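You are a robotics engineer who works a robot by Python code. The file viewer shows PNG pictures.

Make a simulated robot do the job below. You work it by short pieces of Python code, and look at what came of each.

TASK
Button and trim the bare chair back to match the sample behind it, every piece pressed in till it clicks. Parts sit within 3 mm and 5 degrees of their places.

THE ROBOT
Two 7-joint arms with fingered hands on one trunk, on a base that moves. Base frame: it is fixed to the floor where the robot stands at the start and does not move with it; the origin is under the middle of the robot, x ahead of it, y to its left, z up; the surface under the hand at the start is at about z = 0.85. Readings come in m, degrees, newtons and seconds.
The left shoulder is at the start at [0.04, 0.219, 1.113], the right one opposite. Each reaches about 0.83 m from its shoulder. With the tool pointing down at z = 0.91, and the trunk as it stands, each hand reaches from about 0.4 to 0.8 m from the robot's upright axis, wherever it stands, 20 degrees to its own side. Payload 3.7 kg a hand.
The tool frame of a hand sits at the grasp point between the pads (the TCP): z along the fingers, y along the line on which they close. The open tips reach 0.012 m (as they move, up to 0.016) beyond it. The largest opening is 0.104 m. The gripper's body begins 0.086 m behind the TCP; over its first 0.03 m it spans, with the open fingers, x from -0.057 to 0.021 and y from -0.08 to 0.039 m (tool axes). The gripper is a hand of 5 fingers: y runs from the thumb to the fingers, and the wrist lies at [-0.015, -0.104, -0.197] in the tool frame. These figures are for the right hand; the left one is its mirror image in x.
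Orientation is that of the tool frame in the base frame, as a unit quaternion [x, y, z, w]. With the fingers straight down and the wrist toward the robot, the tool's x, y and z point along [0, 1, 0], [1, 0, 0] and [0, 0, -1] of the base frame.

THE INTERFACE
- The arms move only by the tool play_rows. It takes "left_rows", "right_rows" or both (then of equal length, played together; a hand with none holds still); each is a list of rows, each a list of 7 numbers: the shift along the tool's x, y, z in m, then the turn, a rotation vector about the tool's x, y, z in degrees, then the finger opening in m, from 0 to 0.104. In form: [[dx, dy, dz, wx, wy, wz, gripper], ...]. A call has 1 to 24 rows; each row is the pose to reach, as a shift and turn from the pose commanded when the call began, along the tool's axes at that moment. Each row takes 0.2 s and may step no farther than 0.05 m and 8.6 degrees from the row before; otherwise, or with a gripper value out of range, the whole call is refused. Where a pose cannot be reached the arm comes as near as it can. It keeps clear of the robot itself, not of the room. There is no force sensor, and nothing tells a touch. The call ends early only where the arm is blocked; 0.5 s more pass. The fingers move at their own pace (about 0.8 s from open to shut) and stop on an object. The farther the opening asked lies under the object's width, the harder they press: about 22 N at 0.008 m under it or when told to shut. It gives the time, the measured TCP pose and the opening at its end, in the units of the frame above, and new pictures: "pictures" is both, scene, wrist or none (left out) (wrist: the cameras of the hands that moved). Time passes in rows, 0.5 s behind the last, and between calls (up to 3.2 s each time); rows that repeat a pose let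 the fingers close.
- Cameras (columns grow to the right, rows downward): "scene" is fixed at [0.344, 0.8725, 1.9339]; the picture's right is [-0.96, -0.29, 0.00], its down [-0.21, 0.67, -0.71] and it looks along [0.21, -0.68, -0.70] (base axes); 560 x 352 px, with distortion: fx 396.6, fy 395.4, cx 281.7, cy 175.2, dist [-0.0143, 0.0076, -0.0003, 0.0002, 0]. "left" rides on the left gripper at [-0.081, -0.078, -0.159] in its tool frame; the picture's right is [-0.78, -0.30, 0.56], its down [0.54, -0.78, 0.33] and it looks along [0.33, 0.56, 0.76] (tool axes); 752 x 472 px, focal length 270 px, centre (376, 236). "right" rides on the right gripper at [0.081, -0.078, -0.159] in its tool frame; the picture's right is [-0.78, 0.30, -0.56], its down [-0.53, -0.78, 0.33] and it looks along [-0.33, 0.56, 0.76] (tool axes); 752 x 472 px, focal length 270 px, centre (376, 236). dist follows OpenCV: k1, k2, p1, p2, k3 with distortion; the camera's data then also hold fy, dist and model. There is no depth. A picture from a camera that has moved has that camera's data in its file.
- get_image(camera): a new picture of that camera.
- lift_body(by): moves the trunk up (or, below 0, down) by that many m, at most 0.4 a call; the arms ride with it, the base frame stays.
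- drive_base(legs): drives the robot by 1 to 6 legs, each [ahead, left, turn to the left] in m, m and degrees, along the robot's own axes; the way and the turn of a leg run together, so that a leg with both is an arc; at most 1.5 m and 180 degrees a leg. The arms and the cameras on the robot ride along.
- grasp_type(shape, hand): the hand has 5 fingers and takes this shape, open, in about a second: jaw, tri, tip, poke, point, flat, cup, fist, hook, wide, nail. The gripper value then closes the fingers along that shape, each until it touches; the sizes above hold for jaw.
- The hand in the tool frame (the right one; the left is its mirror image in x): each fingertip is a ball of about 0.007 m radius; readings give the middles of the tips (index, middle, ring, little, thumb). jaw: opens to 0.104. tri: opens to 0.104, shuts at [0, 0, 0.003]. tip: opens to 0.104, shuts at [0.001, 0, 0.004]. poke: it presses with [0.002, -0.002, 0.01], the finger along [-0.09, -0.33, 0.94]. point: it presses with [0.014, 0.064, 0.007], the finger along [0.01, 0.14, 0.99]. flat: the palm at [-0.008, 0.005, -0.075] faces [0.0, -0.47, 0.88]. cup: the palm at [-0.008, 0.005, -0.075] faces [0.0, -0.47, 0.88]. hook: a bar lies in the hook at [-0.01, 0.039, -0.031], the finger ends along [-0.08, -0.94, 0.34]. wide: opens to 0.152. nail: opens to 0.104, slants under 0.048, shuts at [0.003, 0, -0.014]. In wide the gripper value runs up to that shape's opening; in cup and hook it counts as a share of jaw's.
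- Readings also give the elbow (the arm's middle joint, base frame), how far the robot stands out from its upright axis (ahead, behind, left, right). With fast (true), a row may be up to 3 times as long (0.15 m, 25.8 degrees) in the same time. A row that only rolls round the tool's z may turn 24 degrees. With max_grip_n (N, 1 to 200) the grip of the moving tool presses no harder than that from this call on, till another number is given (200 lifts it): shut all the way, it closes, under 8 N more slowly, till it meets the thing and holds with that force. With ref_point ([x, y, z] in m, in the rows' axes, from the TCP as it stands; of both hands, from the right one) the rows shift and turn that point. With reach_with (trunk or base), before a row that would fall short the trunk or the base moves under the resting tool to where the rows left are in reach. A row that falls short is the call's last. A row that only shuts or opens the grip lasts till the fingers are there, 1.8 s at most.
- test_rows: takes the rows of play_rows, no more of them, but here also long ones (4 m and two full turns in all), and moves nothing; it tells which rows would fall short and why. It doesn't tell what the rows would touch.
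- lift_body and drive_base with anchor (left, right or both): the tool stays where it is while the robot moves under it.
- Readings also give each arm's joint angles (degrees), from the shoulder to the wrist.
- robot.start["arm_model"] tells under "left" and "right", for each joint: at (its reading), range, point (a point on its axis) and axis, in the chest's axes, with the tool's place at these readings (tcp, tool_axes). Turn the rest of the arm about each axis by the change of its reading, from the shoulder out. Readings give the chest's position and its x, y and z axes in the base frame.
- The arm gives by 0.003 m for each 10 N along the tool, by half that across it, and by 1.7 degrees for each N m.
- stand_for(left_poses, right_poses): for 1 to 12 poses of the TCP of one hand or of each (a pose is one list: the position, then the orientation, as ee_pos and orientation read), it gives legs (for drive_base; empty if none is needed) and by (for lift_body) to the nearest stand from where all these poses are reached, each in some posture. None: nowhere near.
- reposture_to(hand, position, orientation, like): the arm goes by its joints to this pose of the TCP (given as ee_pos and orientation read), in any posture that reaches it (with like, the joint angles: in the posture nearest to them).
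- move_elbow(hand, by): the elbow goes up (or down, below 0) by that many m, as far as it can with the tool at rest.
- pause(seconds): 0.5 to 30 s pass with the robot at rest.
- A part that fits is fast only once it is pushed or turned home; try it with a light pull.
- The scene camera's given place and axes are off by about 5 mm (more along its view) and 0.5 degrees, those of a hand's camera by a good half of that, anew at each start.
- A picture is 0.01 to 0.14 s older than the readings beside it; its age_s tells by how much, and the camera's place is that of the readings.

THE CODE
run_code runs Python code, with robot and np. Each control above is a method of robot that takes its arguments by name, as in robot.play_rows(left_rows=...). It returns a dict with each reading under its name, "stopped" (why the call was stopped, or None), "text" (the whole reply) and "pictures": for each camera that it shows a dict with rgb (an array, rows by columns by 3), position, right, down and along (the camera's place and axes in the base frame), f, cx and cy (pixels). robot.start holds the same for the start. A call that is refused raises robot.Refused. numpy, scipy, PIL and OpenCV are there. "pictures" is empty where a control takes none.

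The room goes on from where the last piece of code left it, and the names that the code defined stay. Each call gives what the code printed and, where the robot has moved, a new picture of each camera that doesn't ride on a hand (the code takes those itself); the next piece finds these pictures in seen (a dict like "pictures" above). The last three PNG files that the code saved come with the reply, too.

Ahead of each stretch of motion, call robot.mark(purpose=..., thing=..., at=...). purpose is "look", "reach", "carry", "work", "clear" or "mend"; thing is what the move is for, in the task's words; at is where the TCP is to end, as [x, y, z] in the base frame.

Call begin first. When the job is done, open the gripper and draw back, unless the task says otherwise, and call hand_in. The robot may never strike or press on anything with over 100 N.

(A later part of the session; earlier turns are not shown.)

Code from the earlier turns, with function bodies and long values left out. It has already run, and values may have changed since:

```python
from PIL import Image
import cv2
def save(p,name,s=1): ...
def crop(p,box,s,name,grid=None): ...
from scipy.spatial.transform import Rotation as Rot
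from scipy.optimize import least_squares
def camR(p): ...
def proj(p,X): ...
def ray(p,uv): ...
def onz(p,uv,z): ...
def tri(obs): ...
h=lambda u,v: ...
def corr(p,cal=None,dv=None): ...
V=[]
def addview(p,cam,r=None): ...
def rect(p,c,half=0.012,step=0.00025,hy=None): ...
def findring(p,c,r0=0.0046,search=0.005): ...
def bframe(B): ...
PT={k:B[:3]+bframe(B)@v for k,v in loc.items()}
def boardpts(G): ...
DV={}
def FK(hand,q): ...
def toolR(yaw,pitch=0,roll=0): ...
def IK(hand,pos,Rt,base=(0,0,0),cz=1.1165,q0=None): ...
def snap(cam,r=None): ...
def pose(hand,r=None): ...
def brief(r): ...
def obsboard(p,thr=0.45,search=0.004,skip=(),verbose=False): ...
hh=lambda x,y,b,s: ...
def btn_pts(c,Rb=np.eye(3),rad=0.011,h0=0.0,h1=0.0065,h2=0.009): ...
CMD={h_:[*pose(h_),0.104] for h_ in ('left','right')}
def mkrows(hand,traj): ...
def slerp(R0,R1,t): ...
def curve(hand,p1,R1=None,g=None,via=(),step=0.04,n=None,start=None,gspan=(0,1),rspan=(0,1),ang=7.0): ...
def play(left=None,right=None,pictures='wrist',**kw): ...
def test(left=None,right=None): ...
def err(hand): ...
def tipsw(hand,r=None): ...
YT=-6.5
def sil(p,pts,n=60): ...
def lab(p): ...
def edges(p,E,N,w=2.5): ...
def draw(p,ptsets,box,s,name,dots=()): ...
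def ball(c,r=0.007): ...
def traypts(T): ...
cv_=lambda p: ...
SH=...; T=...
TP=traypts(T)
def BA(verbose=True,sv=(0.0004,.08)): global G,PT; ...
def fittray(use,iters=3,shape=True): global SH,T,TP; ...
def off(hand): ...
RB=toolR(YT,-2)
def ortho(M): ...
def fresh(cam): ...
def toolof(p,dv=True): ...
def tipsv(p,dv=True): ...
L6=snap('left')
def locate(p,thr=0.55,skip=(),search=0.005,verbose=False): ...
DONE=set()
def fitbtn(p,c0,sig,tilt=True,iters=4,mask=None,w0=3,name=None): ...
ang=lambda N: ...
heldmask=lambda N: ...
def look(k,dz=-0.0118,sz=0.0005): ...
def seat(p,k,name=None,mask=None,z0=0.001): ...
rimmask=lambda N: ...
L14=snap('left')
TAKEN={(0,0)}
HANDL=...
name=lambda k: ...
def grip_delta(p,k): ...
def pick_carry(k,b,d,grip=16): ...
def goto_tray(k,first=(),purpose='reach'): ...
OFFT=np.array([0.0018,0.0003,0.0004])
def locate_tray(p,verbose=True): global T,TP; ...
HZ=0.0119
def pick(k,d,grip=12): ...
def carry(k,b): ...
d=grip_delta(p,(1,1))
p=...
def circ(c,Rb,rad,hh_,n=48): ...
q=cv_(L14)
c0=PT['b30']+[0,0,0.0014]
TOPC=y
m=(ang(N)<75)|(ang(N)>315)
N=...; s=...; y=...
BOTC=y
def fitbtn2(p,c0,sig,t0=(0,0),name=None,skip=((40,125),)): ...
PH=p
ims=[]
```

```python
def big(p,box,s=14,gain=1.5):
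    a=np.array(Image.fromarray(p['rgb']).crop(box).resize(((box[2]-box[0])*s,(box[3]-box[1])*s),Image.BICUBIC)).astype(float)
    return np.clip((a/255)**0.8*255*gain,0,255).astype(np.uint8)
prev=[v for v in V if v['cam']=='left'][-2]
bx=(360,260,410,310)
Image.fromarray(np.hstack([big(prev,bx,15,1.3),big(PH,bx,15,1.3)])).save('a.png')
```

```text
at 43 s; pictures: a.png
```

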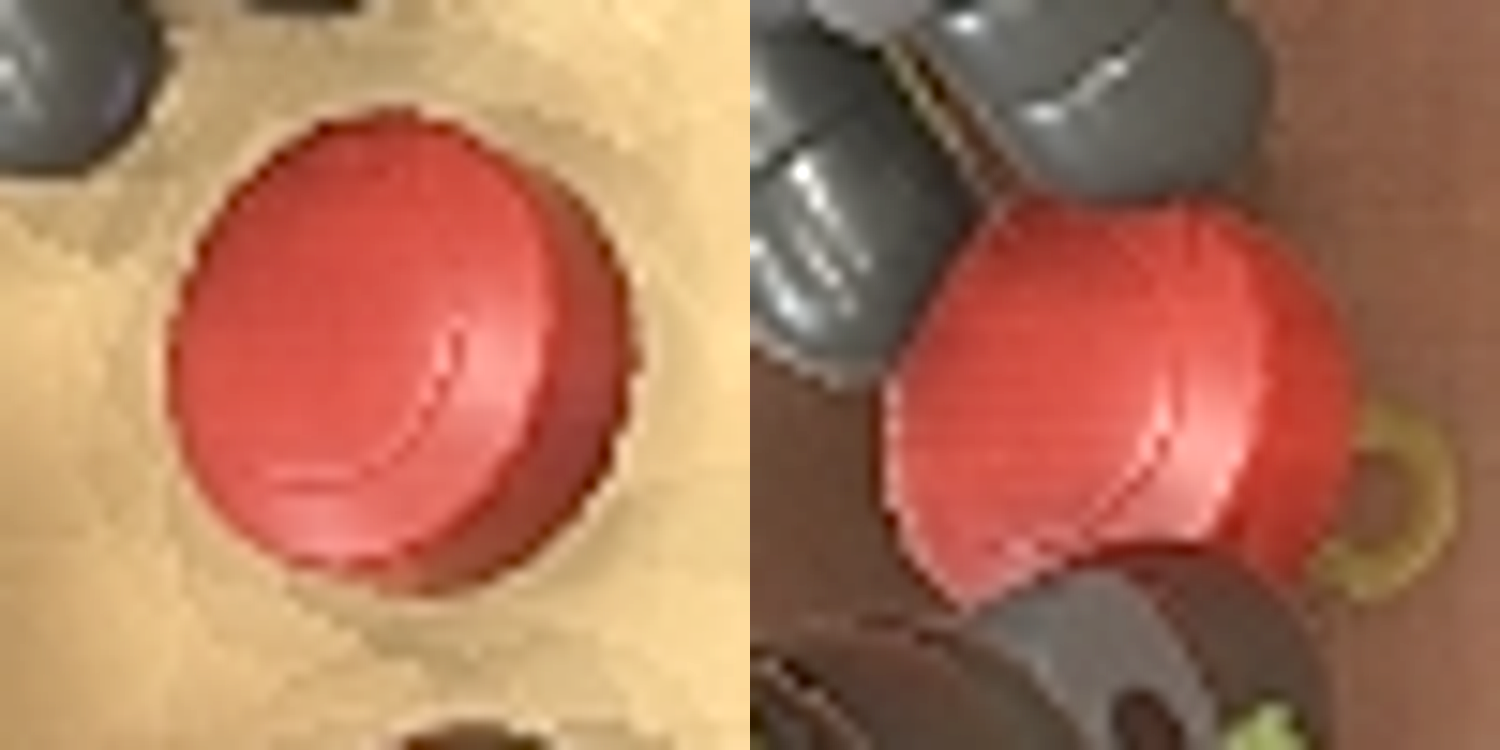

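```python
def insert(b,dxy,nm,zc=0.0162):
    c=CMD['left'][0][:2]+dxy;z0=PT[b][2]
    robot.mark(purpose='carry',thing=nm,at=[float(c[0]),float(c[1]),float(z0+zc)])
    r=play(left=[(np.r_[c,z0+z],RB,0.0) for z in (0.031,0.027,0.023,0.019,zc)])
    p=snap('left');locate(p,skip=[b]);t,_=toolof(p)
    x,e,im=fitbtn2(p,t+[0,0,-HZ],np.array([.003,.003,.0005]),skip=((40,125),(245,285)),name='b.png')
    print('inserted: cmd err',((t-CMD['left'][0])*1000).round(1),'in hand',((x[:3]-t)*1000).round(1),np.degrees(x[3:]).round(1),round(e,2),'to hole',((x[:3]-PT[b])*1000).round(1),r['left_gripper_width'])
    return p,x
p,x=insert('b00',np.array([0.0012,-0.0003]),'red button')
Image.fromarray(np.hstack([big(PH,bx,15,1.3),big(p,bx,15,1.3)])).save('a.png')
```

```text
inserted: cmd err [-1.2 -1.  -0.5] in hand [ -1.2   0.  -12.2] [0.3 5.1] 0.26 to hole [-0.2  0.5  3.5] 0.012
at 44 s; pictures: scene, b.png, a.png
```

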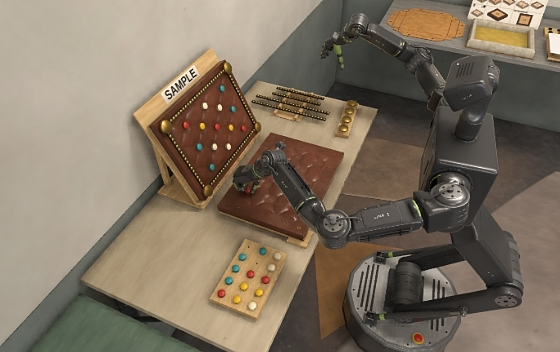

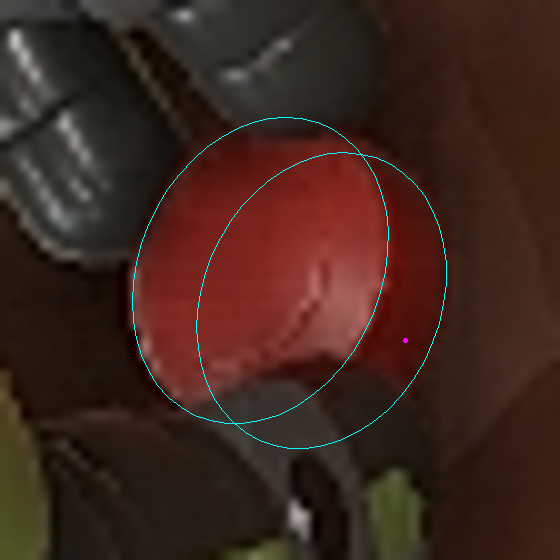

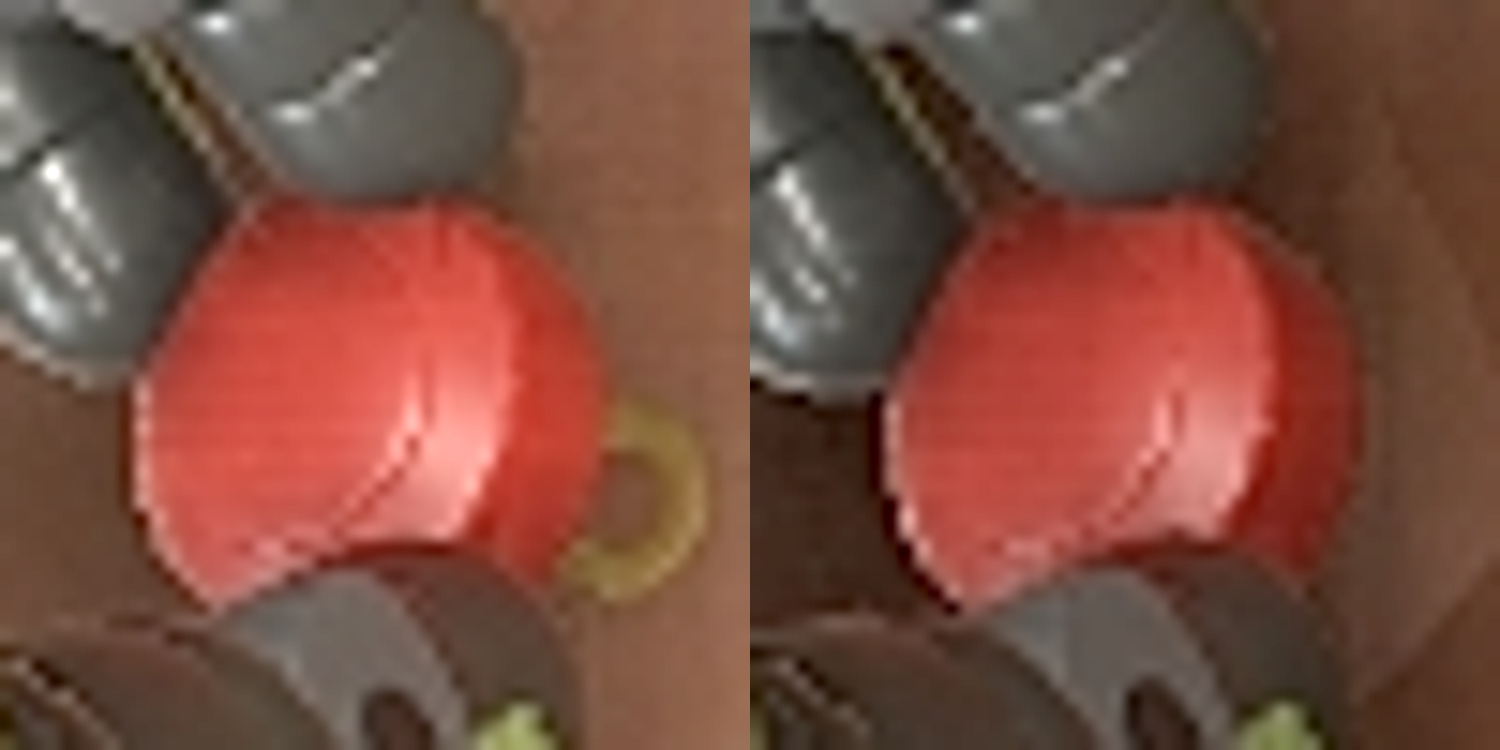

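```python
def press(b,nm,zp=0.0140):
    c=CMD['left'][0][:2].copy();z0=PT[b][2];zc=CMD['left'][0][2]
    robot.mark(purpose='work',thing=nm,at=[float(c[0]),float(c[1]),float(z0+0.024)])
    P_=lambda z:np.r_[c,z0+z]
    tr=[(np.r_[c,zc],RB,0.029),(P_(0.023),RB,0.029),(P_(0.030),RB,0.026),(P_(0.030),RB,0.0)]+[(P_(z),RB,0.0) for z in (0.025,0.020,0.0165,zp)]
    r=play(left=tr,max_grip_n=12)
    p=snap('left');locate(p,skip=[b]);t,_=toolof(p)
    s=seat(p,b,mask=rimmask,z0=0.0015)
    print('pressed: tcp over eyelet',((t-PT[b])*1000).round(1),'lag',round((t[2]-CMD['left'][0][2])*1000,1),'seat',s)
    return p,s
p,s=press('b00','red button');crop(p,(350,245,430,325),10,'a.png',10)
```

```text
pressed: tcp over eyelet [ 0.5 -0.1 23.5] lag 9.5 seat (array([-0.02,  0.01,  1.2 ]), 0.07)
at 48 s; pictures: scene, a.png
```

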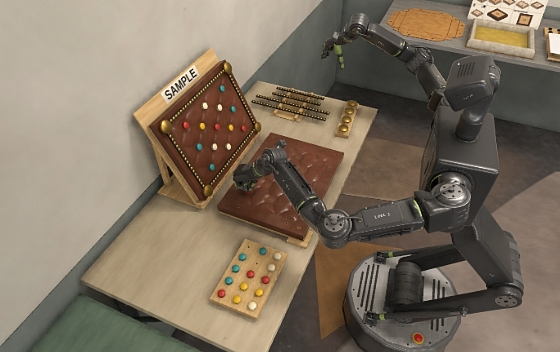

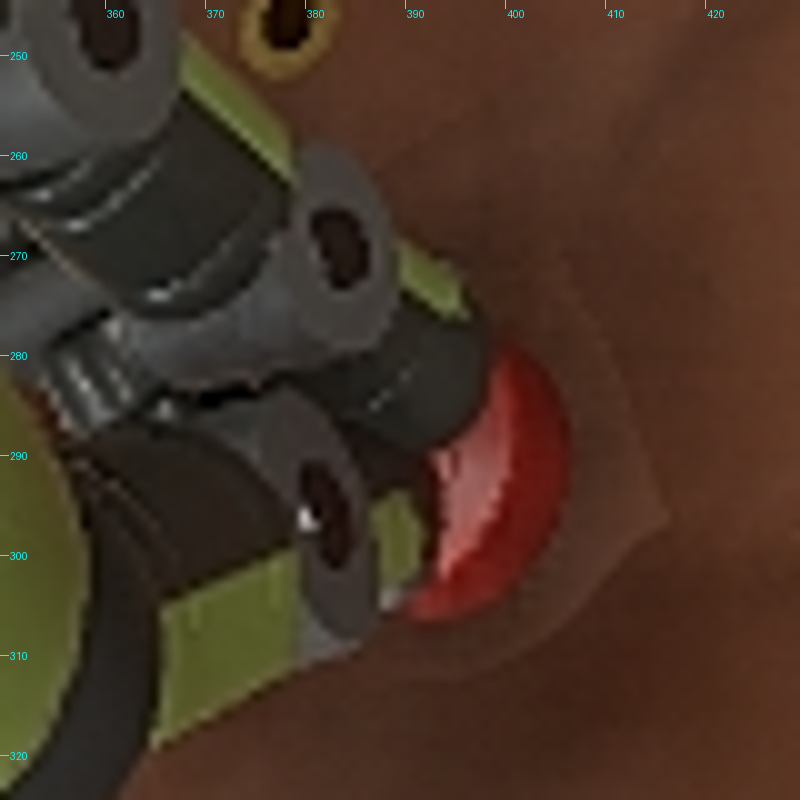

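```python
DONE.add('b00')
RB=toolR(YT,-1);GZ=0.0100
def goto_tray(k,first=(),purpose='reach'):
    tg=TP[k]+[-0.0003,0.0007,GZ];cmd=tg+OFFT
    robot.mark(purpose=purpose,thing=name(k),at=list(map(float,tg)))
    tr=list(first);st=tr[-1] if tr else CMD['left']
    pre=cmd+[0,0,0.020]
    tr+=curve('left',pre,RB,0.035,via=[np.r_[st[0][:2],0.965],np.r_[cmd[:2],0.965]],start=st,gspan=(0.15,0.6))
    tr+=[(cmd+[0,0,0.009],RB,0.035),(cmd+[0,0,0.0028],RB,0.035)]
    r=play(left=tr);p=snap('left');locate_tray(p);t,Rt=toolof(p)
    print('vision tcp - cmd',((t-CMD['left'][0])*1000).round(1))
    return p
def grip_delta(p,k):
    x,e,_=fitbtn(p,TP[k],np.array([.003,.003,.00002]),False);t,_=toolof(p)
    d=x[:3]+[-0.0004,0.0007,GZ]-t
    print('button vs grid',((x[:3]-TP[k])*1000).round(1),round(e,2),'shift',(d*1000).round(1));return d
def pick(k,d,grip=6):
    p0=CMD['left'][0];pg=p0+d
    robot.mark(purpose='reach',thing=name(k),at=list(map(float,pg)))
    r=play(left=[(p0+d*[1,1,0.6],RB,0.035),(pg,RB,0.031),(pg,RB,0.0)],max_grip_n=grip,pictures='wrist')
    tp=np.array(r['left_fingertips']);span=(tp[0,1]+tp[1,1])/2-tp[4,1]
    print('gripped',r['left_gripper_width'],round(span,4),tp[[0,1,4]].ravel(),'z',r['left_ee_pos'][2],round(pg[2],4))
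    return span>0.0288
def carry(k,b):
    pg=CMD['left'][0];TAKEN.add(k)
    tg=PT[b]+[0.0008,0.0015,0.034]
    robot.mark(purpose='carry',thing=name(k),at=list(map(float,tg)))
    tr=[(pg+[0,0,z],RB,0.0) for z in (0.005,0.014,0.027)]
    tr+=curve('left',tg,RB,via=[np.r_[pg[:2],0.975],np.r_[tg[:2],0.985]],start=tr[-1])
    r=play(left=tr)
    print('held',r['left_gripper_width'],np.array(r['left_fingertips'])[[0,1,4]].ravel())
    p=snap('left');locate(p,verbose=True,skip=[b]);t,Rt=toolof(p);out=[]
    for f_,kw in ((fitbtn,dict(mask=heldmask)),(fitbtn2,dict(skip=((40,125),(245,285)),name='b.png'))):
        x,e,im=f_(p,t+[0,0,-HZ],np.array([.003,.003,.0003]),**kw)
        tip=x[:3]-0.009*Rot.from_rotvec([x[3],x[4],0]).as_matrix()[:,2];out.append(np.r_[(tip-PT[b])[:2],x[3:]])
        print('  in hand',((x[:3]-t)*1000).round(1),np.degrees(x[3:]).round(1),round(e,2),'tip to hole',((tip-PT[b])*1000).round(1))
    o=np.mean(out,0);print('cmd err',((t-CMD['left'][0])*1000).round(1))
    return p,-o[:2],np.degrees(np.linalg.norm(o[2:]))
def up(): 
    c=CMD['left'][0];return [(c+[0,0,0.009],RB,0.0),(c+[0,0,0.022],RB,0.0)]
OFFT=np.array([0.0012,0.0003,0.0006])
k=(0,1);p=goto_tray(k,up());d=grip_delta(p,k)
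if np.abs(d).max()<0.005 and pick(k,d):
    p,dxy,tilt=carry(k,'b20');print(dxy,tilt)
Image.fromarray(big(snap('left'),(350,245,420,315),11,1.2)).save('a.png')
```

```text
tray locate 5 6 0.39 [-0.3  0.4 -0.1] tray mid [0.6259 0.2943] -5.57
vision tcp - cmd [-0.8 -0.1 -1. ]
button vs grid [0.2 0.  0. ] 0.13 shift [-0.2 -0.1 -2.4]
gripped 0.0234 0.0331 [-0.0089  0.0179  0.0039  0.0089  0.0169  0.003  -0.0003 -0.0157  0.0022] z 0.8793 0.8795
held 0.0184 [-0.0084  0.0171  0.0034  0.0093  0.0157  0.0043  0.0004 -0.0146  0.0017]
locate 11 rms 0.08800000000000001 [-0.  -0.1  0.8]
  in hand [  2.   -0.8 -11.9] [0.5 0.7] 0.21 tip to hole [ 1.5  1.6 11.3]
  in hand [  1.9  -0.8 -11.6] [1.6 5.7] 0.2 tip to hole [ 0.6  1.8 11.6]
cmd err [-1.2  0.8 -1.8]
[-0.001  -0.0017] 3.352811608515913
at 56 s; pictures: scene, b.png, a.png
```

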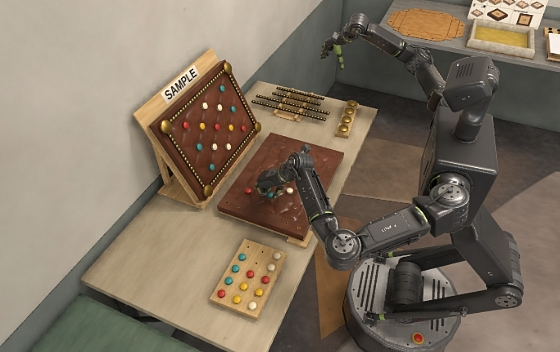

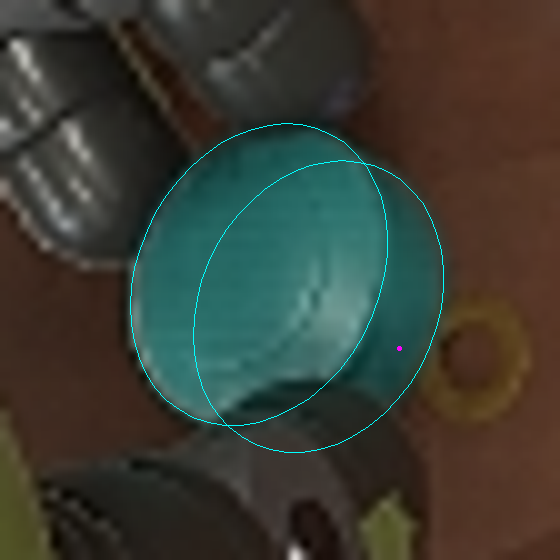

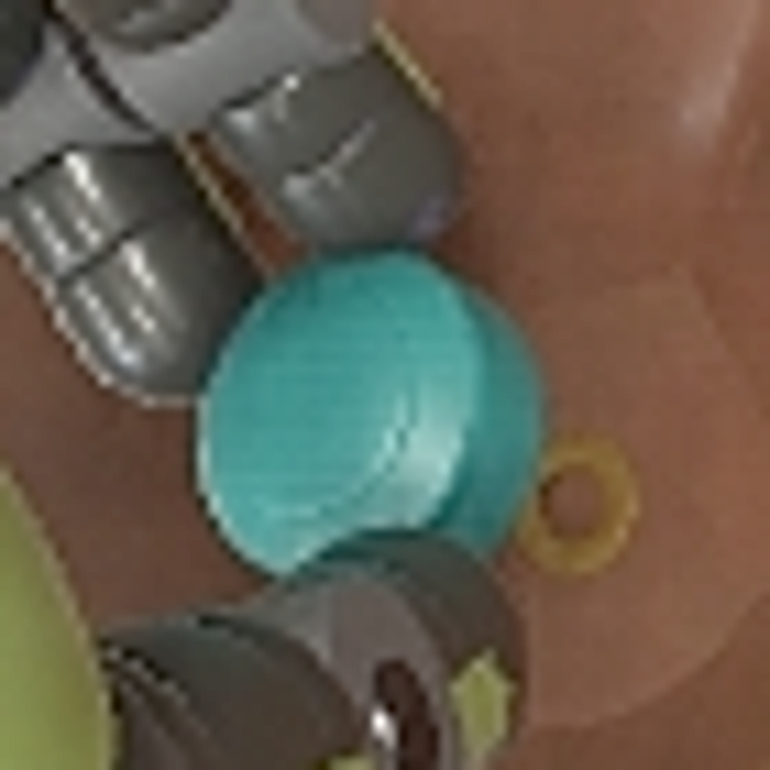

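```python
HZ=0.0112
def finish(b,dxy,nm):
    p,x=insert(b,dxy,nm,zc=0.0160)
    o=(x[:3]-PT[b])*1000
    if np.hypot(o[0],o[1])>1.8 or o[2]>6 or np.degrees(np.linalg.norm(x[3:]))>11:
        print('CHECK insertion');Image.fromarray(big(p,(350,245,420,315),11,1.2)).save('a.png');return False
    p2,s=press(b,nm)
    Image.fromarray(np.hstack([big(p,(355,250,420,315),9,1.2),big(p2,(355,250,420,315),9,1.2)])).save('a.png')
    ok=s[0][2]<1.9
    if ok: DONE.add(b)
    else: print('CHECK seat')
    return ok
finish('b20',dxy+[0.0004,0.0004],'teal button')
```

```text
inserted: cmd err [-1.3  0.1 -1. ] in hand [  1.2  -1.1 -11.1] [2.1 5. ] 0.16 to hole [-0.  -0.8  4. ] 0.0185
pressed: tcp over eyelet [ 0.1 -1.  23.3] lag 9.3 seat (array([-0.01,  0.  ,  1.07]), 0.03)
at 61 s; pictures: scene, b.png, a.png
```

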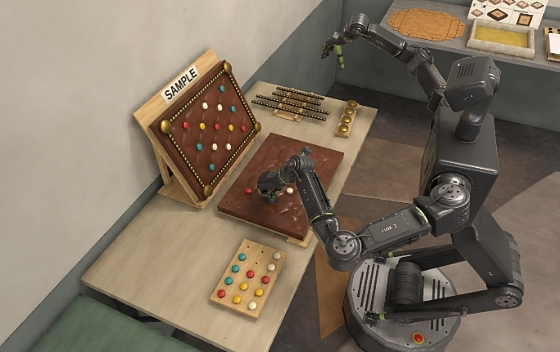

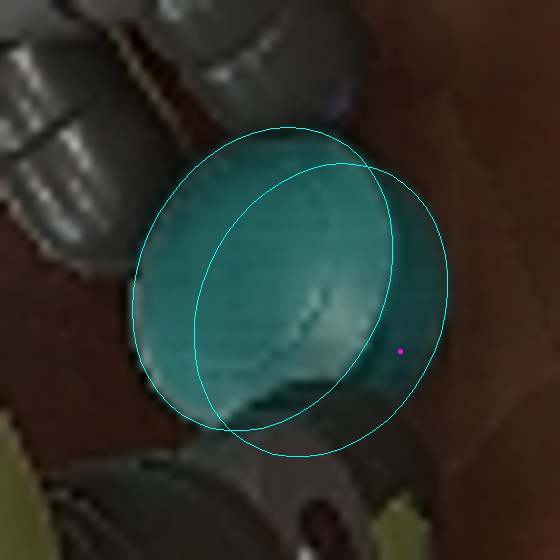

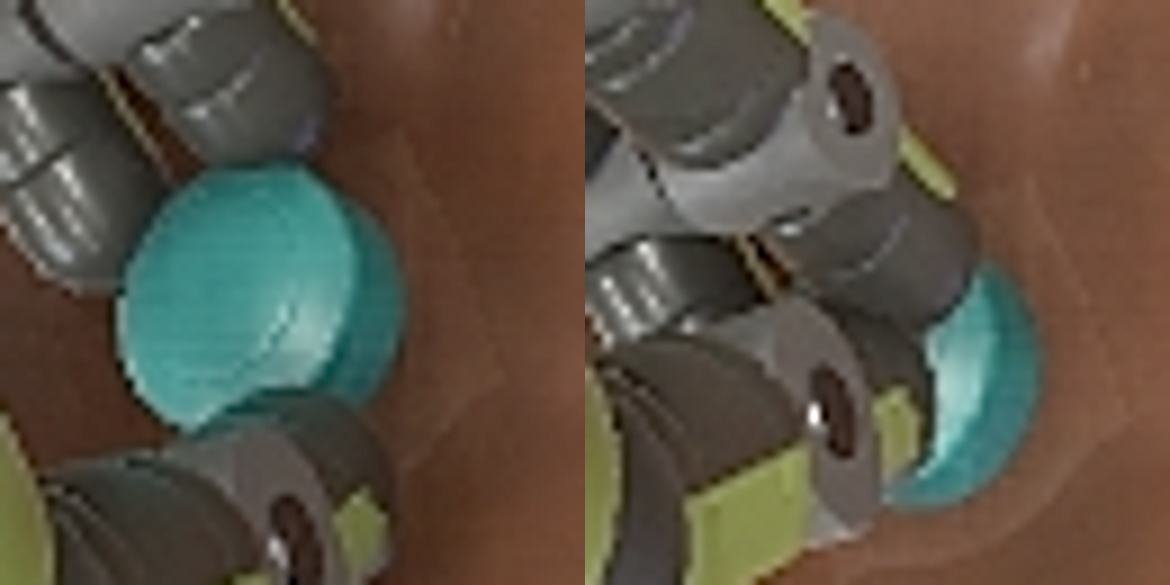

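```python
import inspect
HOV=np.array([0.0002,0.0009,0.034])
def carry(k,b):
    pg=CMD['left'][0];TAKEN.add(k)
    tg=PT[b]+HOV
    robot.mark(purpose='carry',thing=name(k),at=list(map(float,tg)))
    tr=[(pg+[0,0,z],RB,0.0) for z in (0.005,0.014,0.027)]
    tr+=curve('left',tg,RB,via=[np.r_[pg[:2],0.975],np.r_[tg[:2],0.985]],start=tr[-1])
    r=play(left=tr)
    tp=np.array(r['left_fingertips']);span=(tp[0,1]+tp[1,1])/2-tp[4,1]
    print('held',r['left_gripper_width'],round(span,4))
    p=snap('left');locate(p,verbose=True,skip=[b]);t,Rt=toolof(p);out=[]
    for f_,kw in ((fitbtn,dict(mask=heldmask)),(fitbtn2,dict(skip=((40,125),(245,285))))):
        x,e,im=f_(p,t+[0,0,-HZ],np.array([.003,.003,.0003]),**kw)
        tip=x[:3]-0.009*Rot.from_rotvec([x[3],x[4],0]).as_matrix()[:,2];out.append(np.r_[(tip-PT[b])[:2],x[3:]])
        print('  in hand',((x[:3]-t)*1000).round(1),np.degrees(x[3:]).round(1),round(e,2),'tip to hole',((tip-PT[b])*1000).round(1))
    o=np.mean(out,0)
    return p,-o[:2],(np.degrees(np.linalg.norm(o[2:])) if span>0.027 else 99)
def cycle(k,b):
    print('==',name(k),k,b)
    p=goto_tray(k,up());d=grip_delta(p,k)
    if np.abs(d).max()>0.005: print('CHECK tray');save(p,'a.png',2);return False
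    if not pick(k,d): print('CHECK grip');Image.fromarray(big(snap('left'),(350,245,420,315),11,1.2)).save('a.png');return False
    p,dxy,tilt=carry(k,b)
    if tilt>8 or np.abs(dxy).max()>0.005: print('CHECK held');Image.fromarray(big(p,(350,245,420,315),11,1.2)).save('a.png');return False
    return finish(b,dxy,name(k))
for k,b in [((1,0),'b40'),((3,1),'b10')]:
    if not cycle(k,b): break
```

```text
== teal button (1, 0) b40
tray locate 2 4 0.25 [-0.1  0.4  0.8] tray mid [0.6263 0.2949] -5.12
vision tcp - cmd [-0.6  0.7 -0.3]
button vs grid [ 0.1 -0.1  0. ] 0.17 shift [ 0.1 -0.1 -3.1]
gripped 0.0253 0.0342 [-0.0084  0.0185  0.0033  0.0093  0.0167  0.0034  0.0005 -0.0166  0.0018] z 0.8796 0.8787
held 0.0168 0.0321
locate 11 rms 0.09200000000000001 [-0.4 -0.2  0.3]
  in hand [  1.6  -1.2 -11.2] [-0.7  1. ] 0.28 tip to hole [ 0.  -0.2 13.1]
  in hand [  1.5  -1.2 -11.1] [0.5 5.4] 0.2 tip to hole [-0.7  0.  13.2]
inserted: cmd err [-1.8 -0.1 -1.3] in hand [  1.3  -1.1 -11.2] [0.7 4.5] 0.17 to hole [ 0.1 -0.3  3.5] 0.0164
pressed: tcp over eyelet [-0.7  0.1 24. ] lag 10.0 seat (array([-0.02,  0.01,  1.23]), 0.05)
== yellow button (3, 1) b10
no eyelets
tray locate 0 8 0.6 [0.5 0.3 0.7] tray mid [0.6273 0.2945] -4.94
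vision tcp - cmd [ 1.2 -0.1 -0.3]
button vs grid [-0.1  0.1  0. ] 0.15 shift [-1.6 -0.6 -3.1]
gripped 0.0216 0.0335 [-0.0078  0.0173  0.0042  0.0081  0.0169  0.0025 -0.0003 -0.0164  0.0016] z 0.8804 0.8788
held 0.0172 0.0315
locate 8 rms 0.094 [-0.3  0.   0.2]
  in hand [  1.2  -1.5 -11.3] [-1.1  1.4] 0.26 tip to hole [-0.2 -1.7 13. ]
  in hand [  1.5  -1.5 -11.4] [0.3 2.1] 0.22 tip to hole [-0.  -1.4 12.9]
inserted: cmd err [-1.2 -1.3 -1.5] in hand [  1.   -1.6 -11.4] [-0.2  3.2] 0.15 to hole [ 0.1 -0.4  3.1] 0.0171
pressed: tcp over eyelet [ 1.1  0.8 23.8] lag 9.8 seat (array([0.  , 0.  , 1.56]), 0.08)
at 89 s; pictures: scene, b.png, a.png
```

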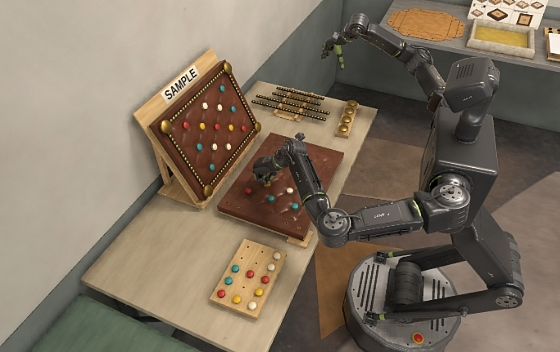

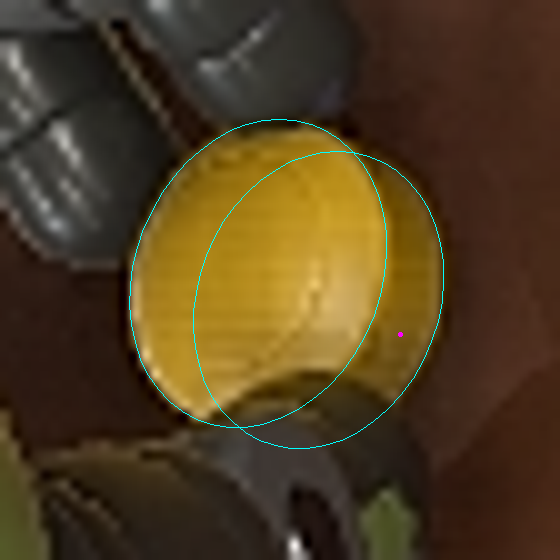

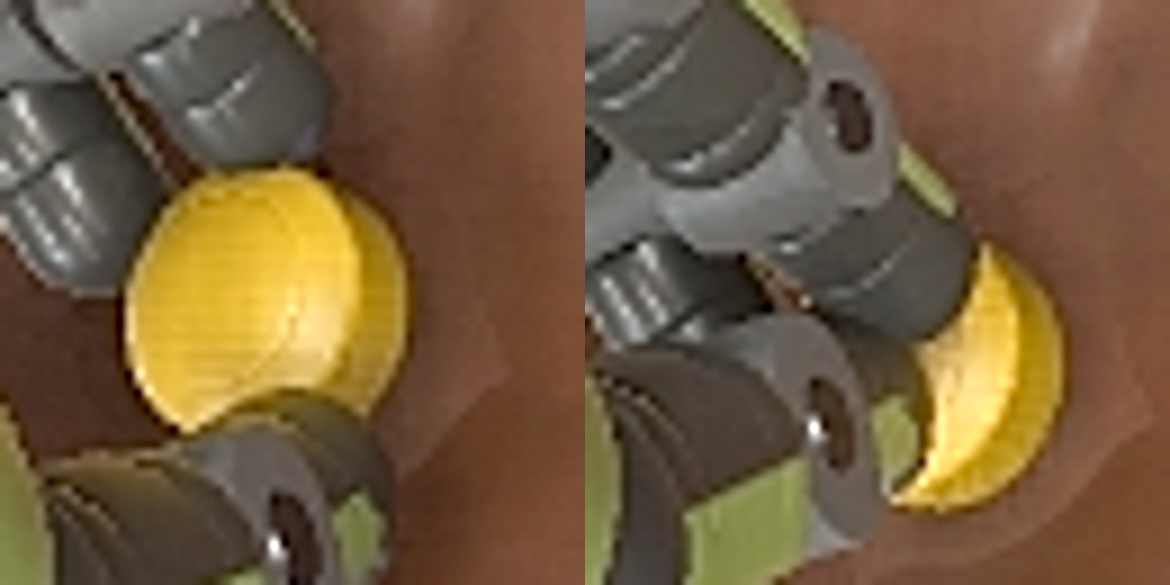

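```python
for k,b in [((0,2),'b01'),((2,1),'b21'),((1,2),'b41')]:
    if not cycle(k,b): break
for b in ['b02','b22','b42']:
    print(b,test(left=[(PT[b]+[0,0,0.06],RB,0.0),(PT[b]+[0,0,0.014],RB,0.0)]).split('\n')[0])
print(test(left=[(TP[(4,2)]+[0,0,0.06],RB,0.0),(TP[(4,2)]+[0,0,0.01],RB,0.0)]).split('\n')[0])
```

```text
== white button (0, 2) b01
tray locate 4 1 0.47 [ 1.   0.6 -0.6] tray mid [0.6265 0.2943] -5.02
vision tcp - cmd [0.1 0.8 0.2]
button vs grid [-0. -0. -0.] 0.28 shift [-2.3 -1.2 -3.6]
gripped 0.0288 0.0362 [-0.0077  0.0185  0.0031  0.0095  0.0195  0.0035 -0.0012 -0.0172  0.0008] z 0.879 0.8783
held 0.0218 0.0325
locate 7 rms 0.11200000000000002 [ 0.6 -0.8 -1. ]
  in hand [  2.2  -0.6 -11.2] [-1.4 -2.2] 0.23 tip to hole [ 0.1 -0.6 12.2]
  in hand [  2.2  -0.5 -11.1] [ 1.3 -0.8] 0.2 tip to hole [-0.1 -0.1 12.2]
inserted: cmd err [-0.9 -1.  -1.7] in hand [  1.5   0.3 -10.8] [1.  3.1] 0.18 to hole [0.8 0.5 3.5] 0.0193
pressed: tcp over eyelet [ 0.2  0.5 23.6] lag 9.6 seat (array([-0.06,  0.05,  1.45]), 0.09)
== red button (2, 1) b21
no eyelets
tray locate 0 5 0.33 [-0.3 -0.2 -0.5] tray mid [0.6273 0.2947] -4.46
vision tcp - cmd [-1.2  0.4 -0.5]
button vs grid [-0.1 -0.1  0. ] 0.16 shift [ 0.6 -0.4 -2.9]
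gripped 0.0221 0.0332 [-0.009   0.017   0.0044  0.0097  0.0167  0.0028  0.0003 -0.0164  0.0025] z 0.8793 0.879
held 0.0205 0.0314
locate 9 rms 0.10400000000000001 [ 0.1  0.3 -0.1]
  in hand [  0.9  -1.6 -11.3] [-0.7  2.1] 0.17 tip to hole [-1.4 -1.  12.5]
  in hand [  0.9  -1.6 -11.2] [0.9 5.5] 0.18 tip to hole [-1.9 -0.7 12.6]
inserted: cmd err [-2.1 -0.6 -1.2] in hand [  0.8  -1.3 -11.4] [1.1 4.9] 0.14 to hole [ 0.5 -0.1  3.4] 0.0199
pressed: tcp over eyelet [ 1.   0.6 23.8] lag 9.8 seat (array([-0.01,  0.02,  1.4 ]), 0.05)
== white button (1, 2) b41
tray locate 2 1 0.11 [0.4 0.5 0.2] tray mid [0.6273 0.2946] -4.46
vision tcp - cmd [-0.3  0.2 -0.6]
button vs grid [ 0. -0. -0.] 0.22 shift [-0.9 -0.6 -2.8]
gripped 0.0222 0.0393 [-0.0093  0.0162  0.0043  0.0088  0.0153  0.0035  0.0007 -0.0236  0.003 ] z 0.8788 0.8791
held 0.0 0.0091
locate 11 rms 0.144 [ 0.7  1.1 -0.6]
  in hand [  0.8   0.4 -11.2] [-0.5  2.8] 0.2 tip to hole [-0.2  0.5 11.2]
  in hand [  2.7   1.  -11.2] [26.8  2.2] 0.44 tip to hole [ 1.9  5.3 12.2]
CHECK held
b02 every row is in reach
b22 every row is in reach
b42 every row is in reach
every row is in reach
at 127 s; pictures: scene, b.png, a.png
```

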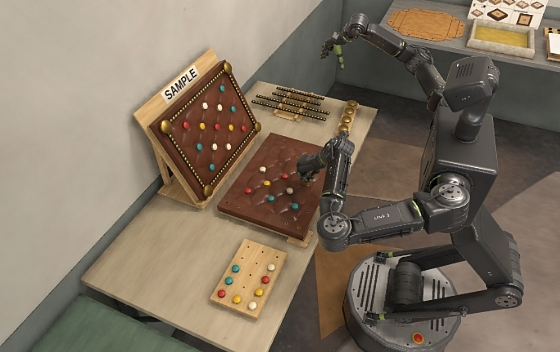

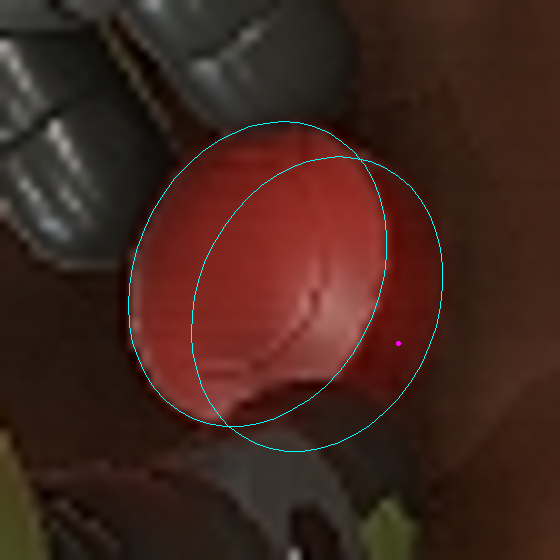

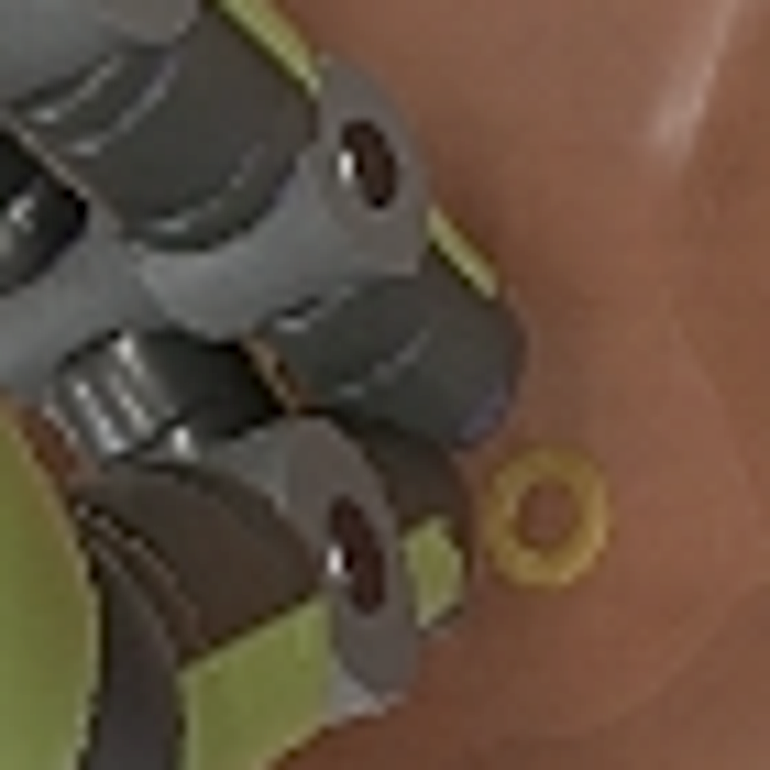

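```python
TAKEN.discard((1,2));GZ=0.0106
def pick(k,d,grip=6):
    p0=CMD['left'][0];pg=p0+d
    robot.mark(purpose='reach',thing=name(k),at=list(map(float,pg)))
    r=play(left=[(p0+d*[1,1,0.3],RB,0.029),(pg,RB,0.025),(pg,RB,0.0)],max_grip_n=grip,pictures='wrist')
    tp=np.array(r['left_fingertips']);span=(tp[0,1]+tp[1,1])/2-tp[4,1]
    print('gripped',r['left_gripper_width'],round(span,4),tp[[0,1,4]].ravel(),'z',r['left_ee_pos'][2],round(pg[2],4))
    return 0.0288<span<0.0352
k,b=(1,2),'b41'
p=goto_tray(k,purpose='mend');d=grip_delta(p,k)
im=draw(cv_(p),[btn_pts(TP[k],rad=SH[0],h1=SH[1],h2=SH[2]) for k in TP if k not in TAKEN],(300,190,500,400),4,'c.png')
if np.abs(d).max()<0.005 and pick(k,d):
    p,dxy,tilt=carry(k,b);print(dxy,tilt)
    if tilt<8: finish(b,dxy,name(k))
else: Image.fromarray(big(snap('left'),(350,245,420,315),11,1.2)).save('a.png')
```

```text
tray locate 2 1 0.13 [-0.5  0.   1.2] tray mid [0.6263 0.2943] -4.49
vision tcp - cmd [ 0.7 -1.  -1.1]
button vs grid [ 0. -0. -0.] 0.26 shift [-3.   0.5 -2.3]
gripped 0.0213 0.0313 [-0.0089  0.0164  0.0038  0.0097  0.0156  0.0036  0.     -0.0153  0.0023] z 0.8798 0.8802
held 0.0183 0.0315
locate 12 rms 0.126 [-0.5  0.2 -0.2]
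  in hand [  1.   -1.  -11.3] [-2.6 -3.1] 0.26 tip to hole [-0.9 -1.7 12.6]
  in hand [  1.1  -0.8 -11.3] [ 0.4 -1.3] 0.2 tip to hole [-1.  -1.  12.6]
[0.001  0.0014] 2.4678606589464986
inserted: cmd err [-2.1 -0.4 -1.7] in hand [  1.1  -1.2 -11.5] [-0.5  0.3] 0.16 to hole [0.1 0.6 2.8] 0.0183
pressed: tcp over eyelet [ 1.2  1.7 23.5] lag 9.5 seat (array([-0.03,  0.03,  1.5 ]), 0.08)
at 141 s; pictures: scene, c.png, b.png, a.png
```

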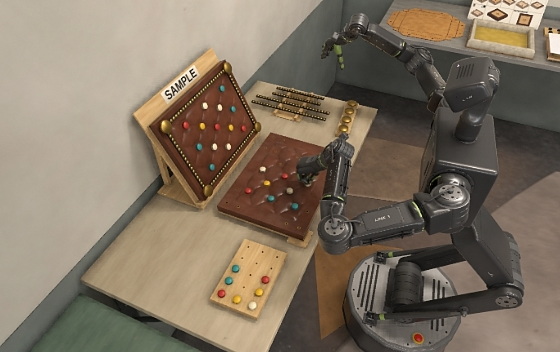

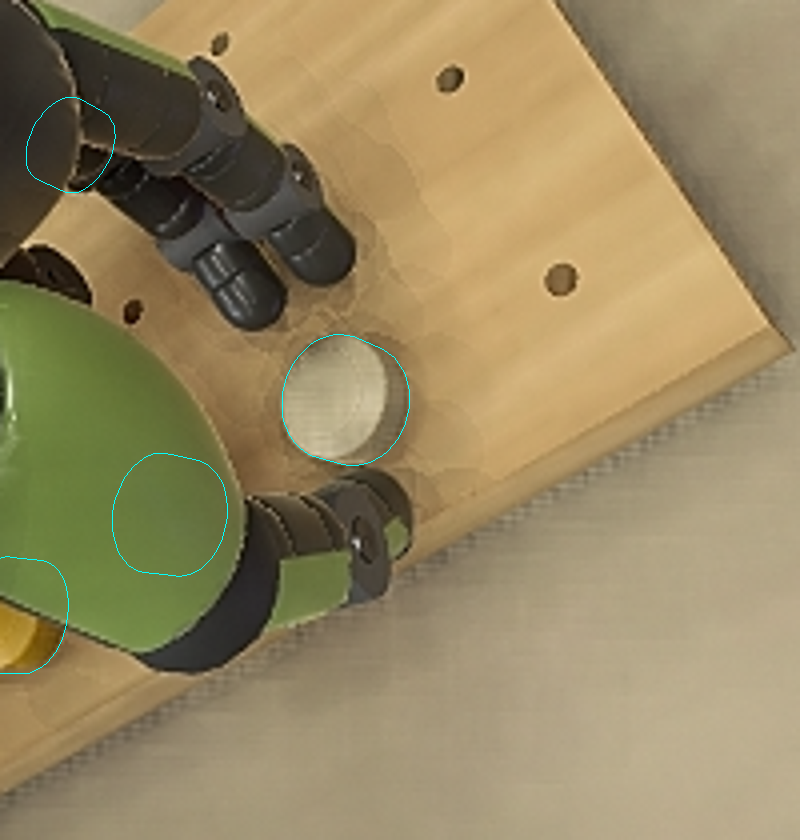

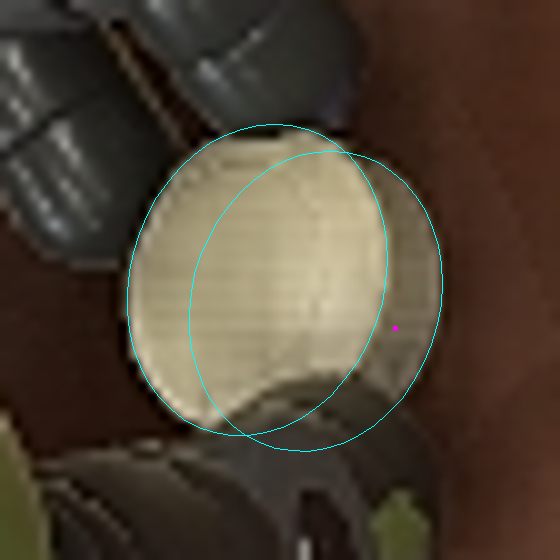

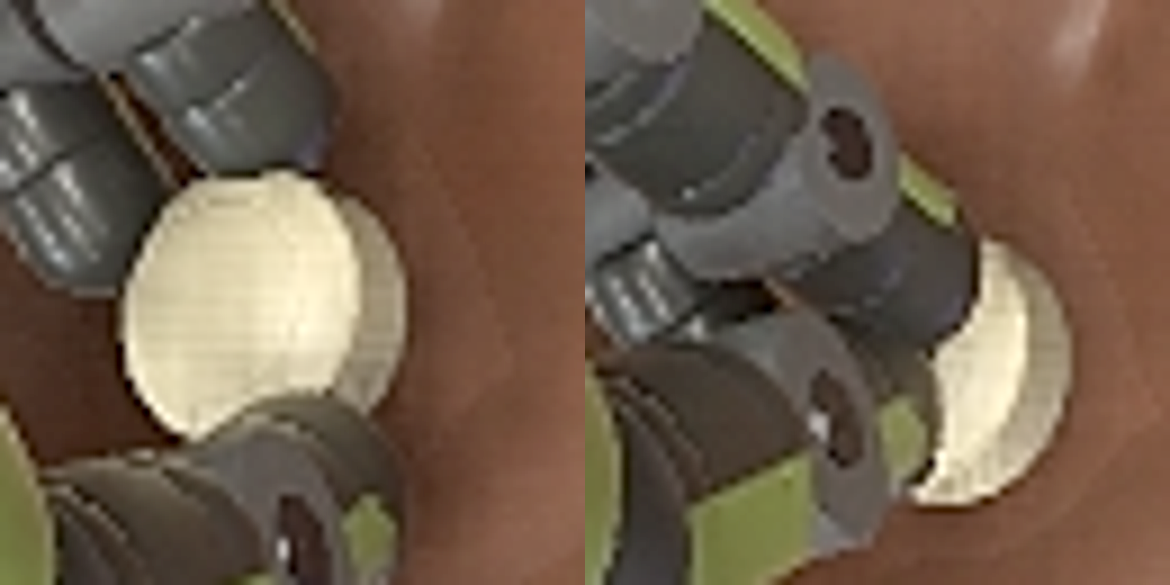

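```python
OFFT=np.array([0.0004,0.0002,0.0002]);HOV=np.array([0.0008,0.0015,0.034])
def grip_delta(p,k):
    x,e,_=fitbtn(p,TP[k],np.array([.003,.003,.00002]),False);t,_=toolof(p)
    d=x[:3]+[-0.0004,0.0007,GZ]-t
    d[2]=np.clip(CMD['left'][0][2]+d[2],0.8790,0.8797)-CMD['left'][0][2]
    print('button vs grid',((x[:3]-TP[k])*1000).round(1),round(e,2),'shift',(d*1000).round(1));return d
for k,b in [((4,2),'b11'),((3,2),'b31')]:
    if not cycle(k,b): break
```

```text
== white button (4, 2) b11
no eyelets
tray locate 0 5 0.58 [-0.2 -0.1 -0.2] tray mid [0.626  0.2951] -5.17
vision tcp - cmd [-0.2  1.3  0.7]
button vs grid [-0.2  0.1  0. ] 0.18 shift [ 0.2 -0.2 -3.1]
gripped 0.0166 0.0318 [-0.0091  0.015   0.0045  0.009   0.0137  0.0031  0.0005 -0.0174  0.0034] z 0.8798 0.879
held 0.0145 0.0319
locate 6 rms 0.094 [ 0.5  0.  -0.7]
  in hand [ -0.4  -2.3 -11.3] [-0.   1.1] 0.26 tip to hole [-2.2 -1.4 12. ]
  in hand [ -0.2  -2.2 -11.3] [1.7 1.3] 0.15 tip to hole [-2. -1. 12.]
inserted: cmd err [-1.7 -1.  -1.4] in hand [ -0.7  -1.9 -11.4] [1.9 1.9] 0.13 to hole [ 0.5 -0.2  3.1] 0.0147
pressed: tcp over eyelet [ 1.5  0.9 23.4] lag 9.4 seat (array([-0.05,  0.04,  1.46]), 0.09)
== yellow button (3, 2) b31
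no eyelets
tray locate 0 3 0.24 [-0.2 -0.2 -0.3] tray mid [0.6261 0.296 ] -5.38
vision tcp - cmd [-0.5  1.8  0. ]
button vs grid [ 0.1 -0.   0. ] 0.17 shift [ 0.3 -0.8 -3. ]
gripped 0.0223 0.0338 [-0.0087  0.0176  0.0033  0.0089  0.0173  0.0028  0.0002 -0.0163  0.0016] z 0.8794 0.8791
held 0.0178 0.0314
locate 10 rms 0.136 [-0.6  0.1 -0.5]
  in hand [  0.4  -2.4 -11.3] [-1.8  7.2] 0.31 tip to hole [-0.4 -1.4 12.3]
  in hand [  0.6  -2.2 -11.5] [0.9 9. ] 0.17 tip to hole [-0.4 -0.8 12.1]
CHECK held
at 170 s; pictures: scene, b.png, a.png
```

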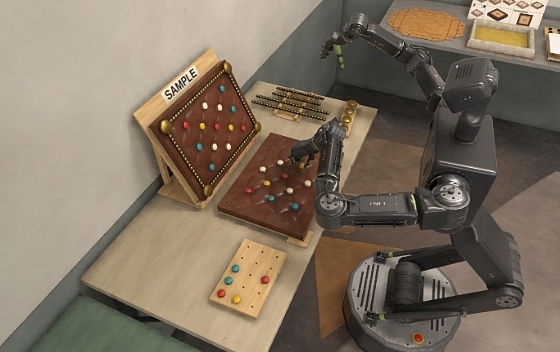

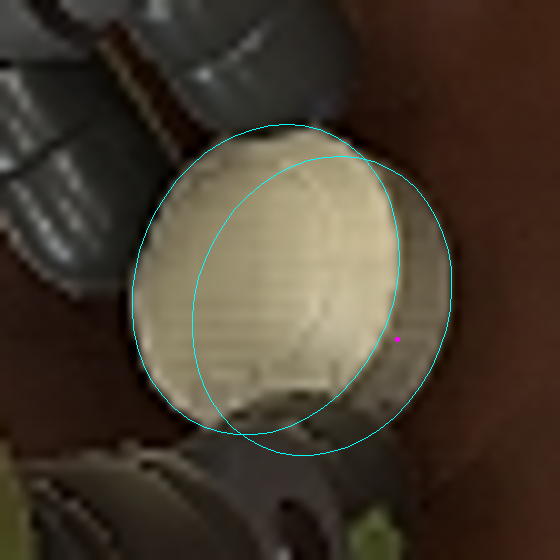

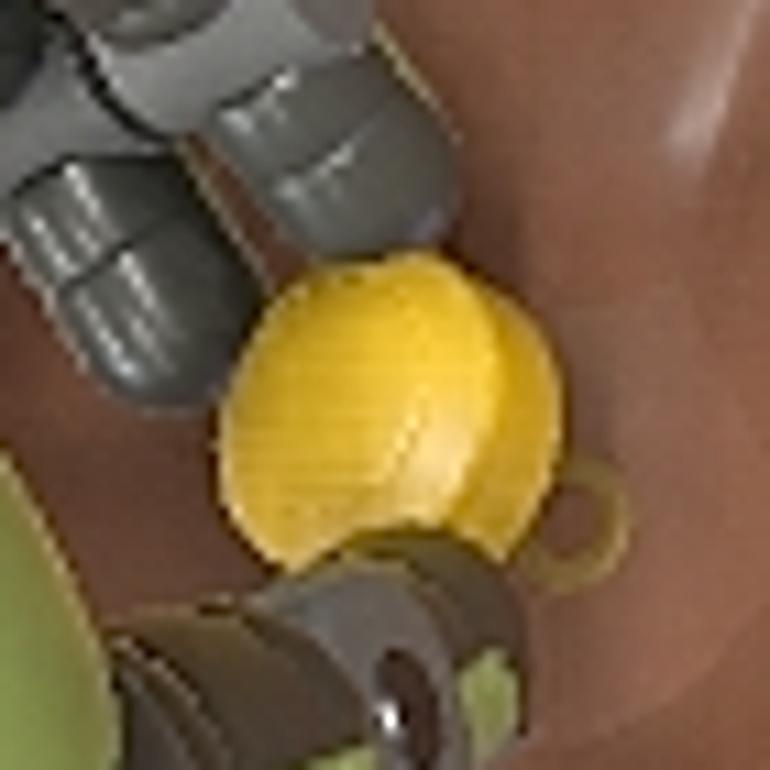

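```python
def insert(b,dxy,nm,zc=0.0160,rv=np.zeros(2)):
    Rc=Rot.from_rotvec([*rv,0]).as_matrix();Ri=Rc@RB;v=np.array([0,0,-0.020])
    c=CMD['left'][0][:2]+dxy-(Rc@v-v)[:2];z0=PT[b][2]
    robot.mark(purpose='carry',thing=nm,at=[float(c[0]),float(c[1]),float(z0+zc)])
    r=play(left=[(np.r_[c,z0+z],Ri,0.0) for z in (0.031,0.027,0.023,0.019,zc)])
    p=snap('left');locate(p,skip=[b]);t,_=toolof(p)
    x,e,im=fitbtn2(p,t+Rc@[0,0,-HZ],np.array([.003,.003,.0005]),skip=((40,125),(245,285)))
    print('inserted: cmd err',((t-CMD['left'][0])*1000).round(1),'in hand',((x[:3]-t)*1000).round(1),np.degrees(x[3:]).round(1),round(e,2),'to hole',((x[:3]-PT[b])*1000).round(1),r['left_gripper_width'])
    return p,x,t
def press(b,nm,t,zp=0.0140):
    c0,R0,_=CMD['left'];z0=PT[b][2];c=c0[:2]+(PT[b]-t)[:2]*0.8
    robot.mark(purpose='work',thing=nm,at=[float(c[0]),float(c[1]),float(z0+0.024)])
    P_=lambda z:np.r_[c,z0+z]
    tr=[(c0,R0,0.029),(np.r_[c0[:2],z0+0.023],R0,0.029),(P_(0.030),RB,0.026),(P_(0.030),RB,0.0)]+[(P_(z),RB,0.0) for z in (0.025,0.020,0.0165,zp)]
    r=play(left=tr,max_grip_n=12)
    p=snap('left');locate(p,skip=[b]);t,_=toolof(p)
    s=seat(p,b,mask=rimmask,z0=0.0015)
    print('pressed: tcp over eyelet',((t-PT[b])*1000).round(1),'lag',round((t[2]-CMD['left'][0][2])*1000,1),'seat',s)
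    return p,s
def finish(b,dxy,nm,rv=np.zeros(2)):
    p,x,t=insert(b,dxy,nm,rv=rv)
    o=(x[:3]-PT[b])*1000
    if np.hypot(o[0],o[1])>1.8 or o[2]>6 or np.degrees(np.linalg.norm(x[3:]))>11:
        print('CHECK insertion');Image.fromarray(big(p,(350,245,420,315),11,1.2)).save('a.png');return False
    p2,s=press(b,nm,t)
    Image.fromarray(np.hstack([big(p,(355,250,420,315),9,1.2),big(p2,(355,250,420,315),9,1.2)])).save('a.png')
    ok=s[0][2]<1.9
    if ok: DONE.add(b)
    else: print('CHECK seat')
    return ok
finish('b31',np.array([0.0004,0.0011]),'yellow button',rv=np.radians([0,-4]))
```

```text
inserted: cmd err [-1.6 -0.3 -0.7] in hand [  1.8  -2.2 -11.9] [-0.2  4.9] 0.15 to hole [0.  0.1 3.4] 0.0172
pressed: tcp over eyelet [-0.1 -0.3 23.2] lag 9.2 seat (array([-0.02,  0.02,  1.81]), 0.06)
at 175 s; pictures: scene, a.png
```

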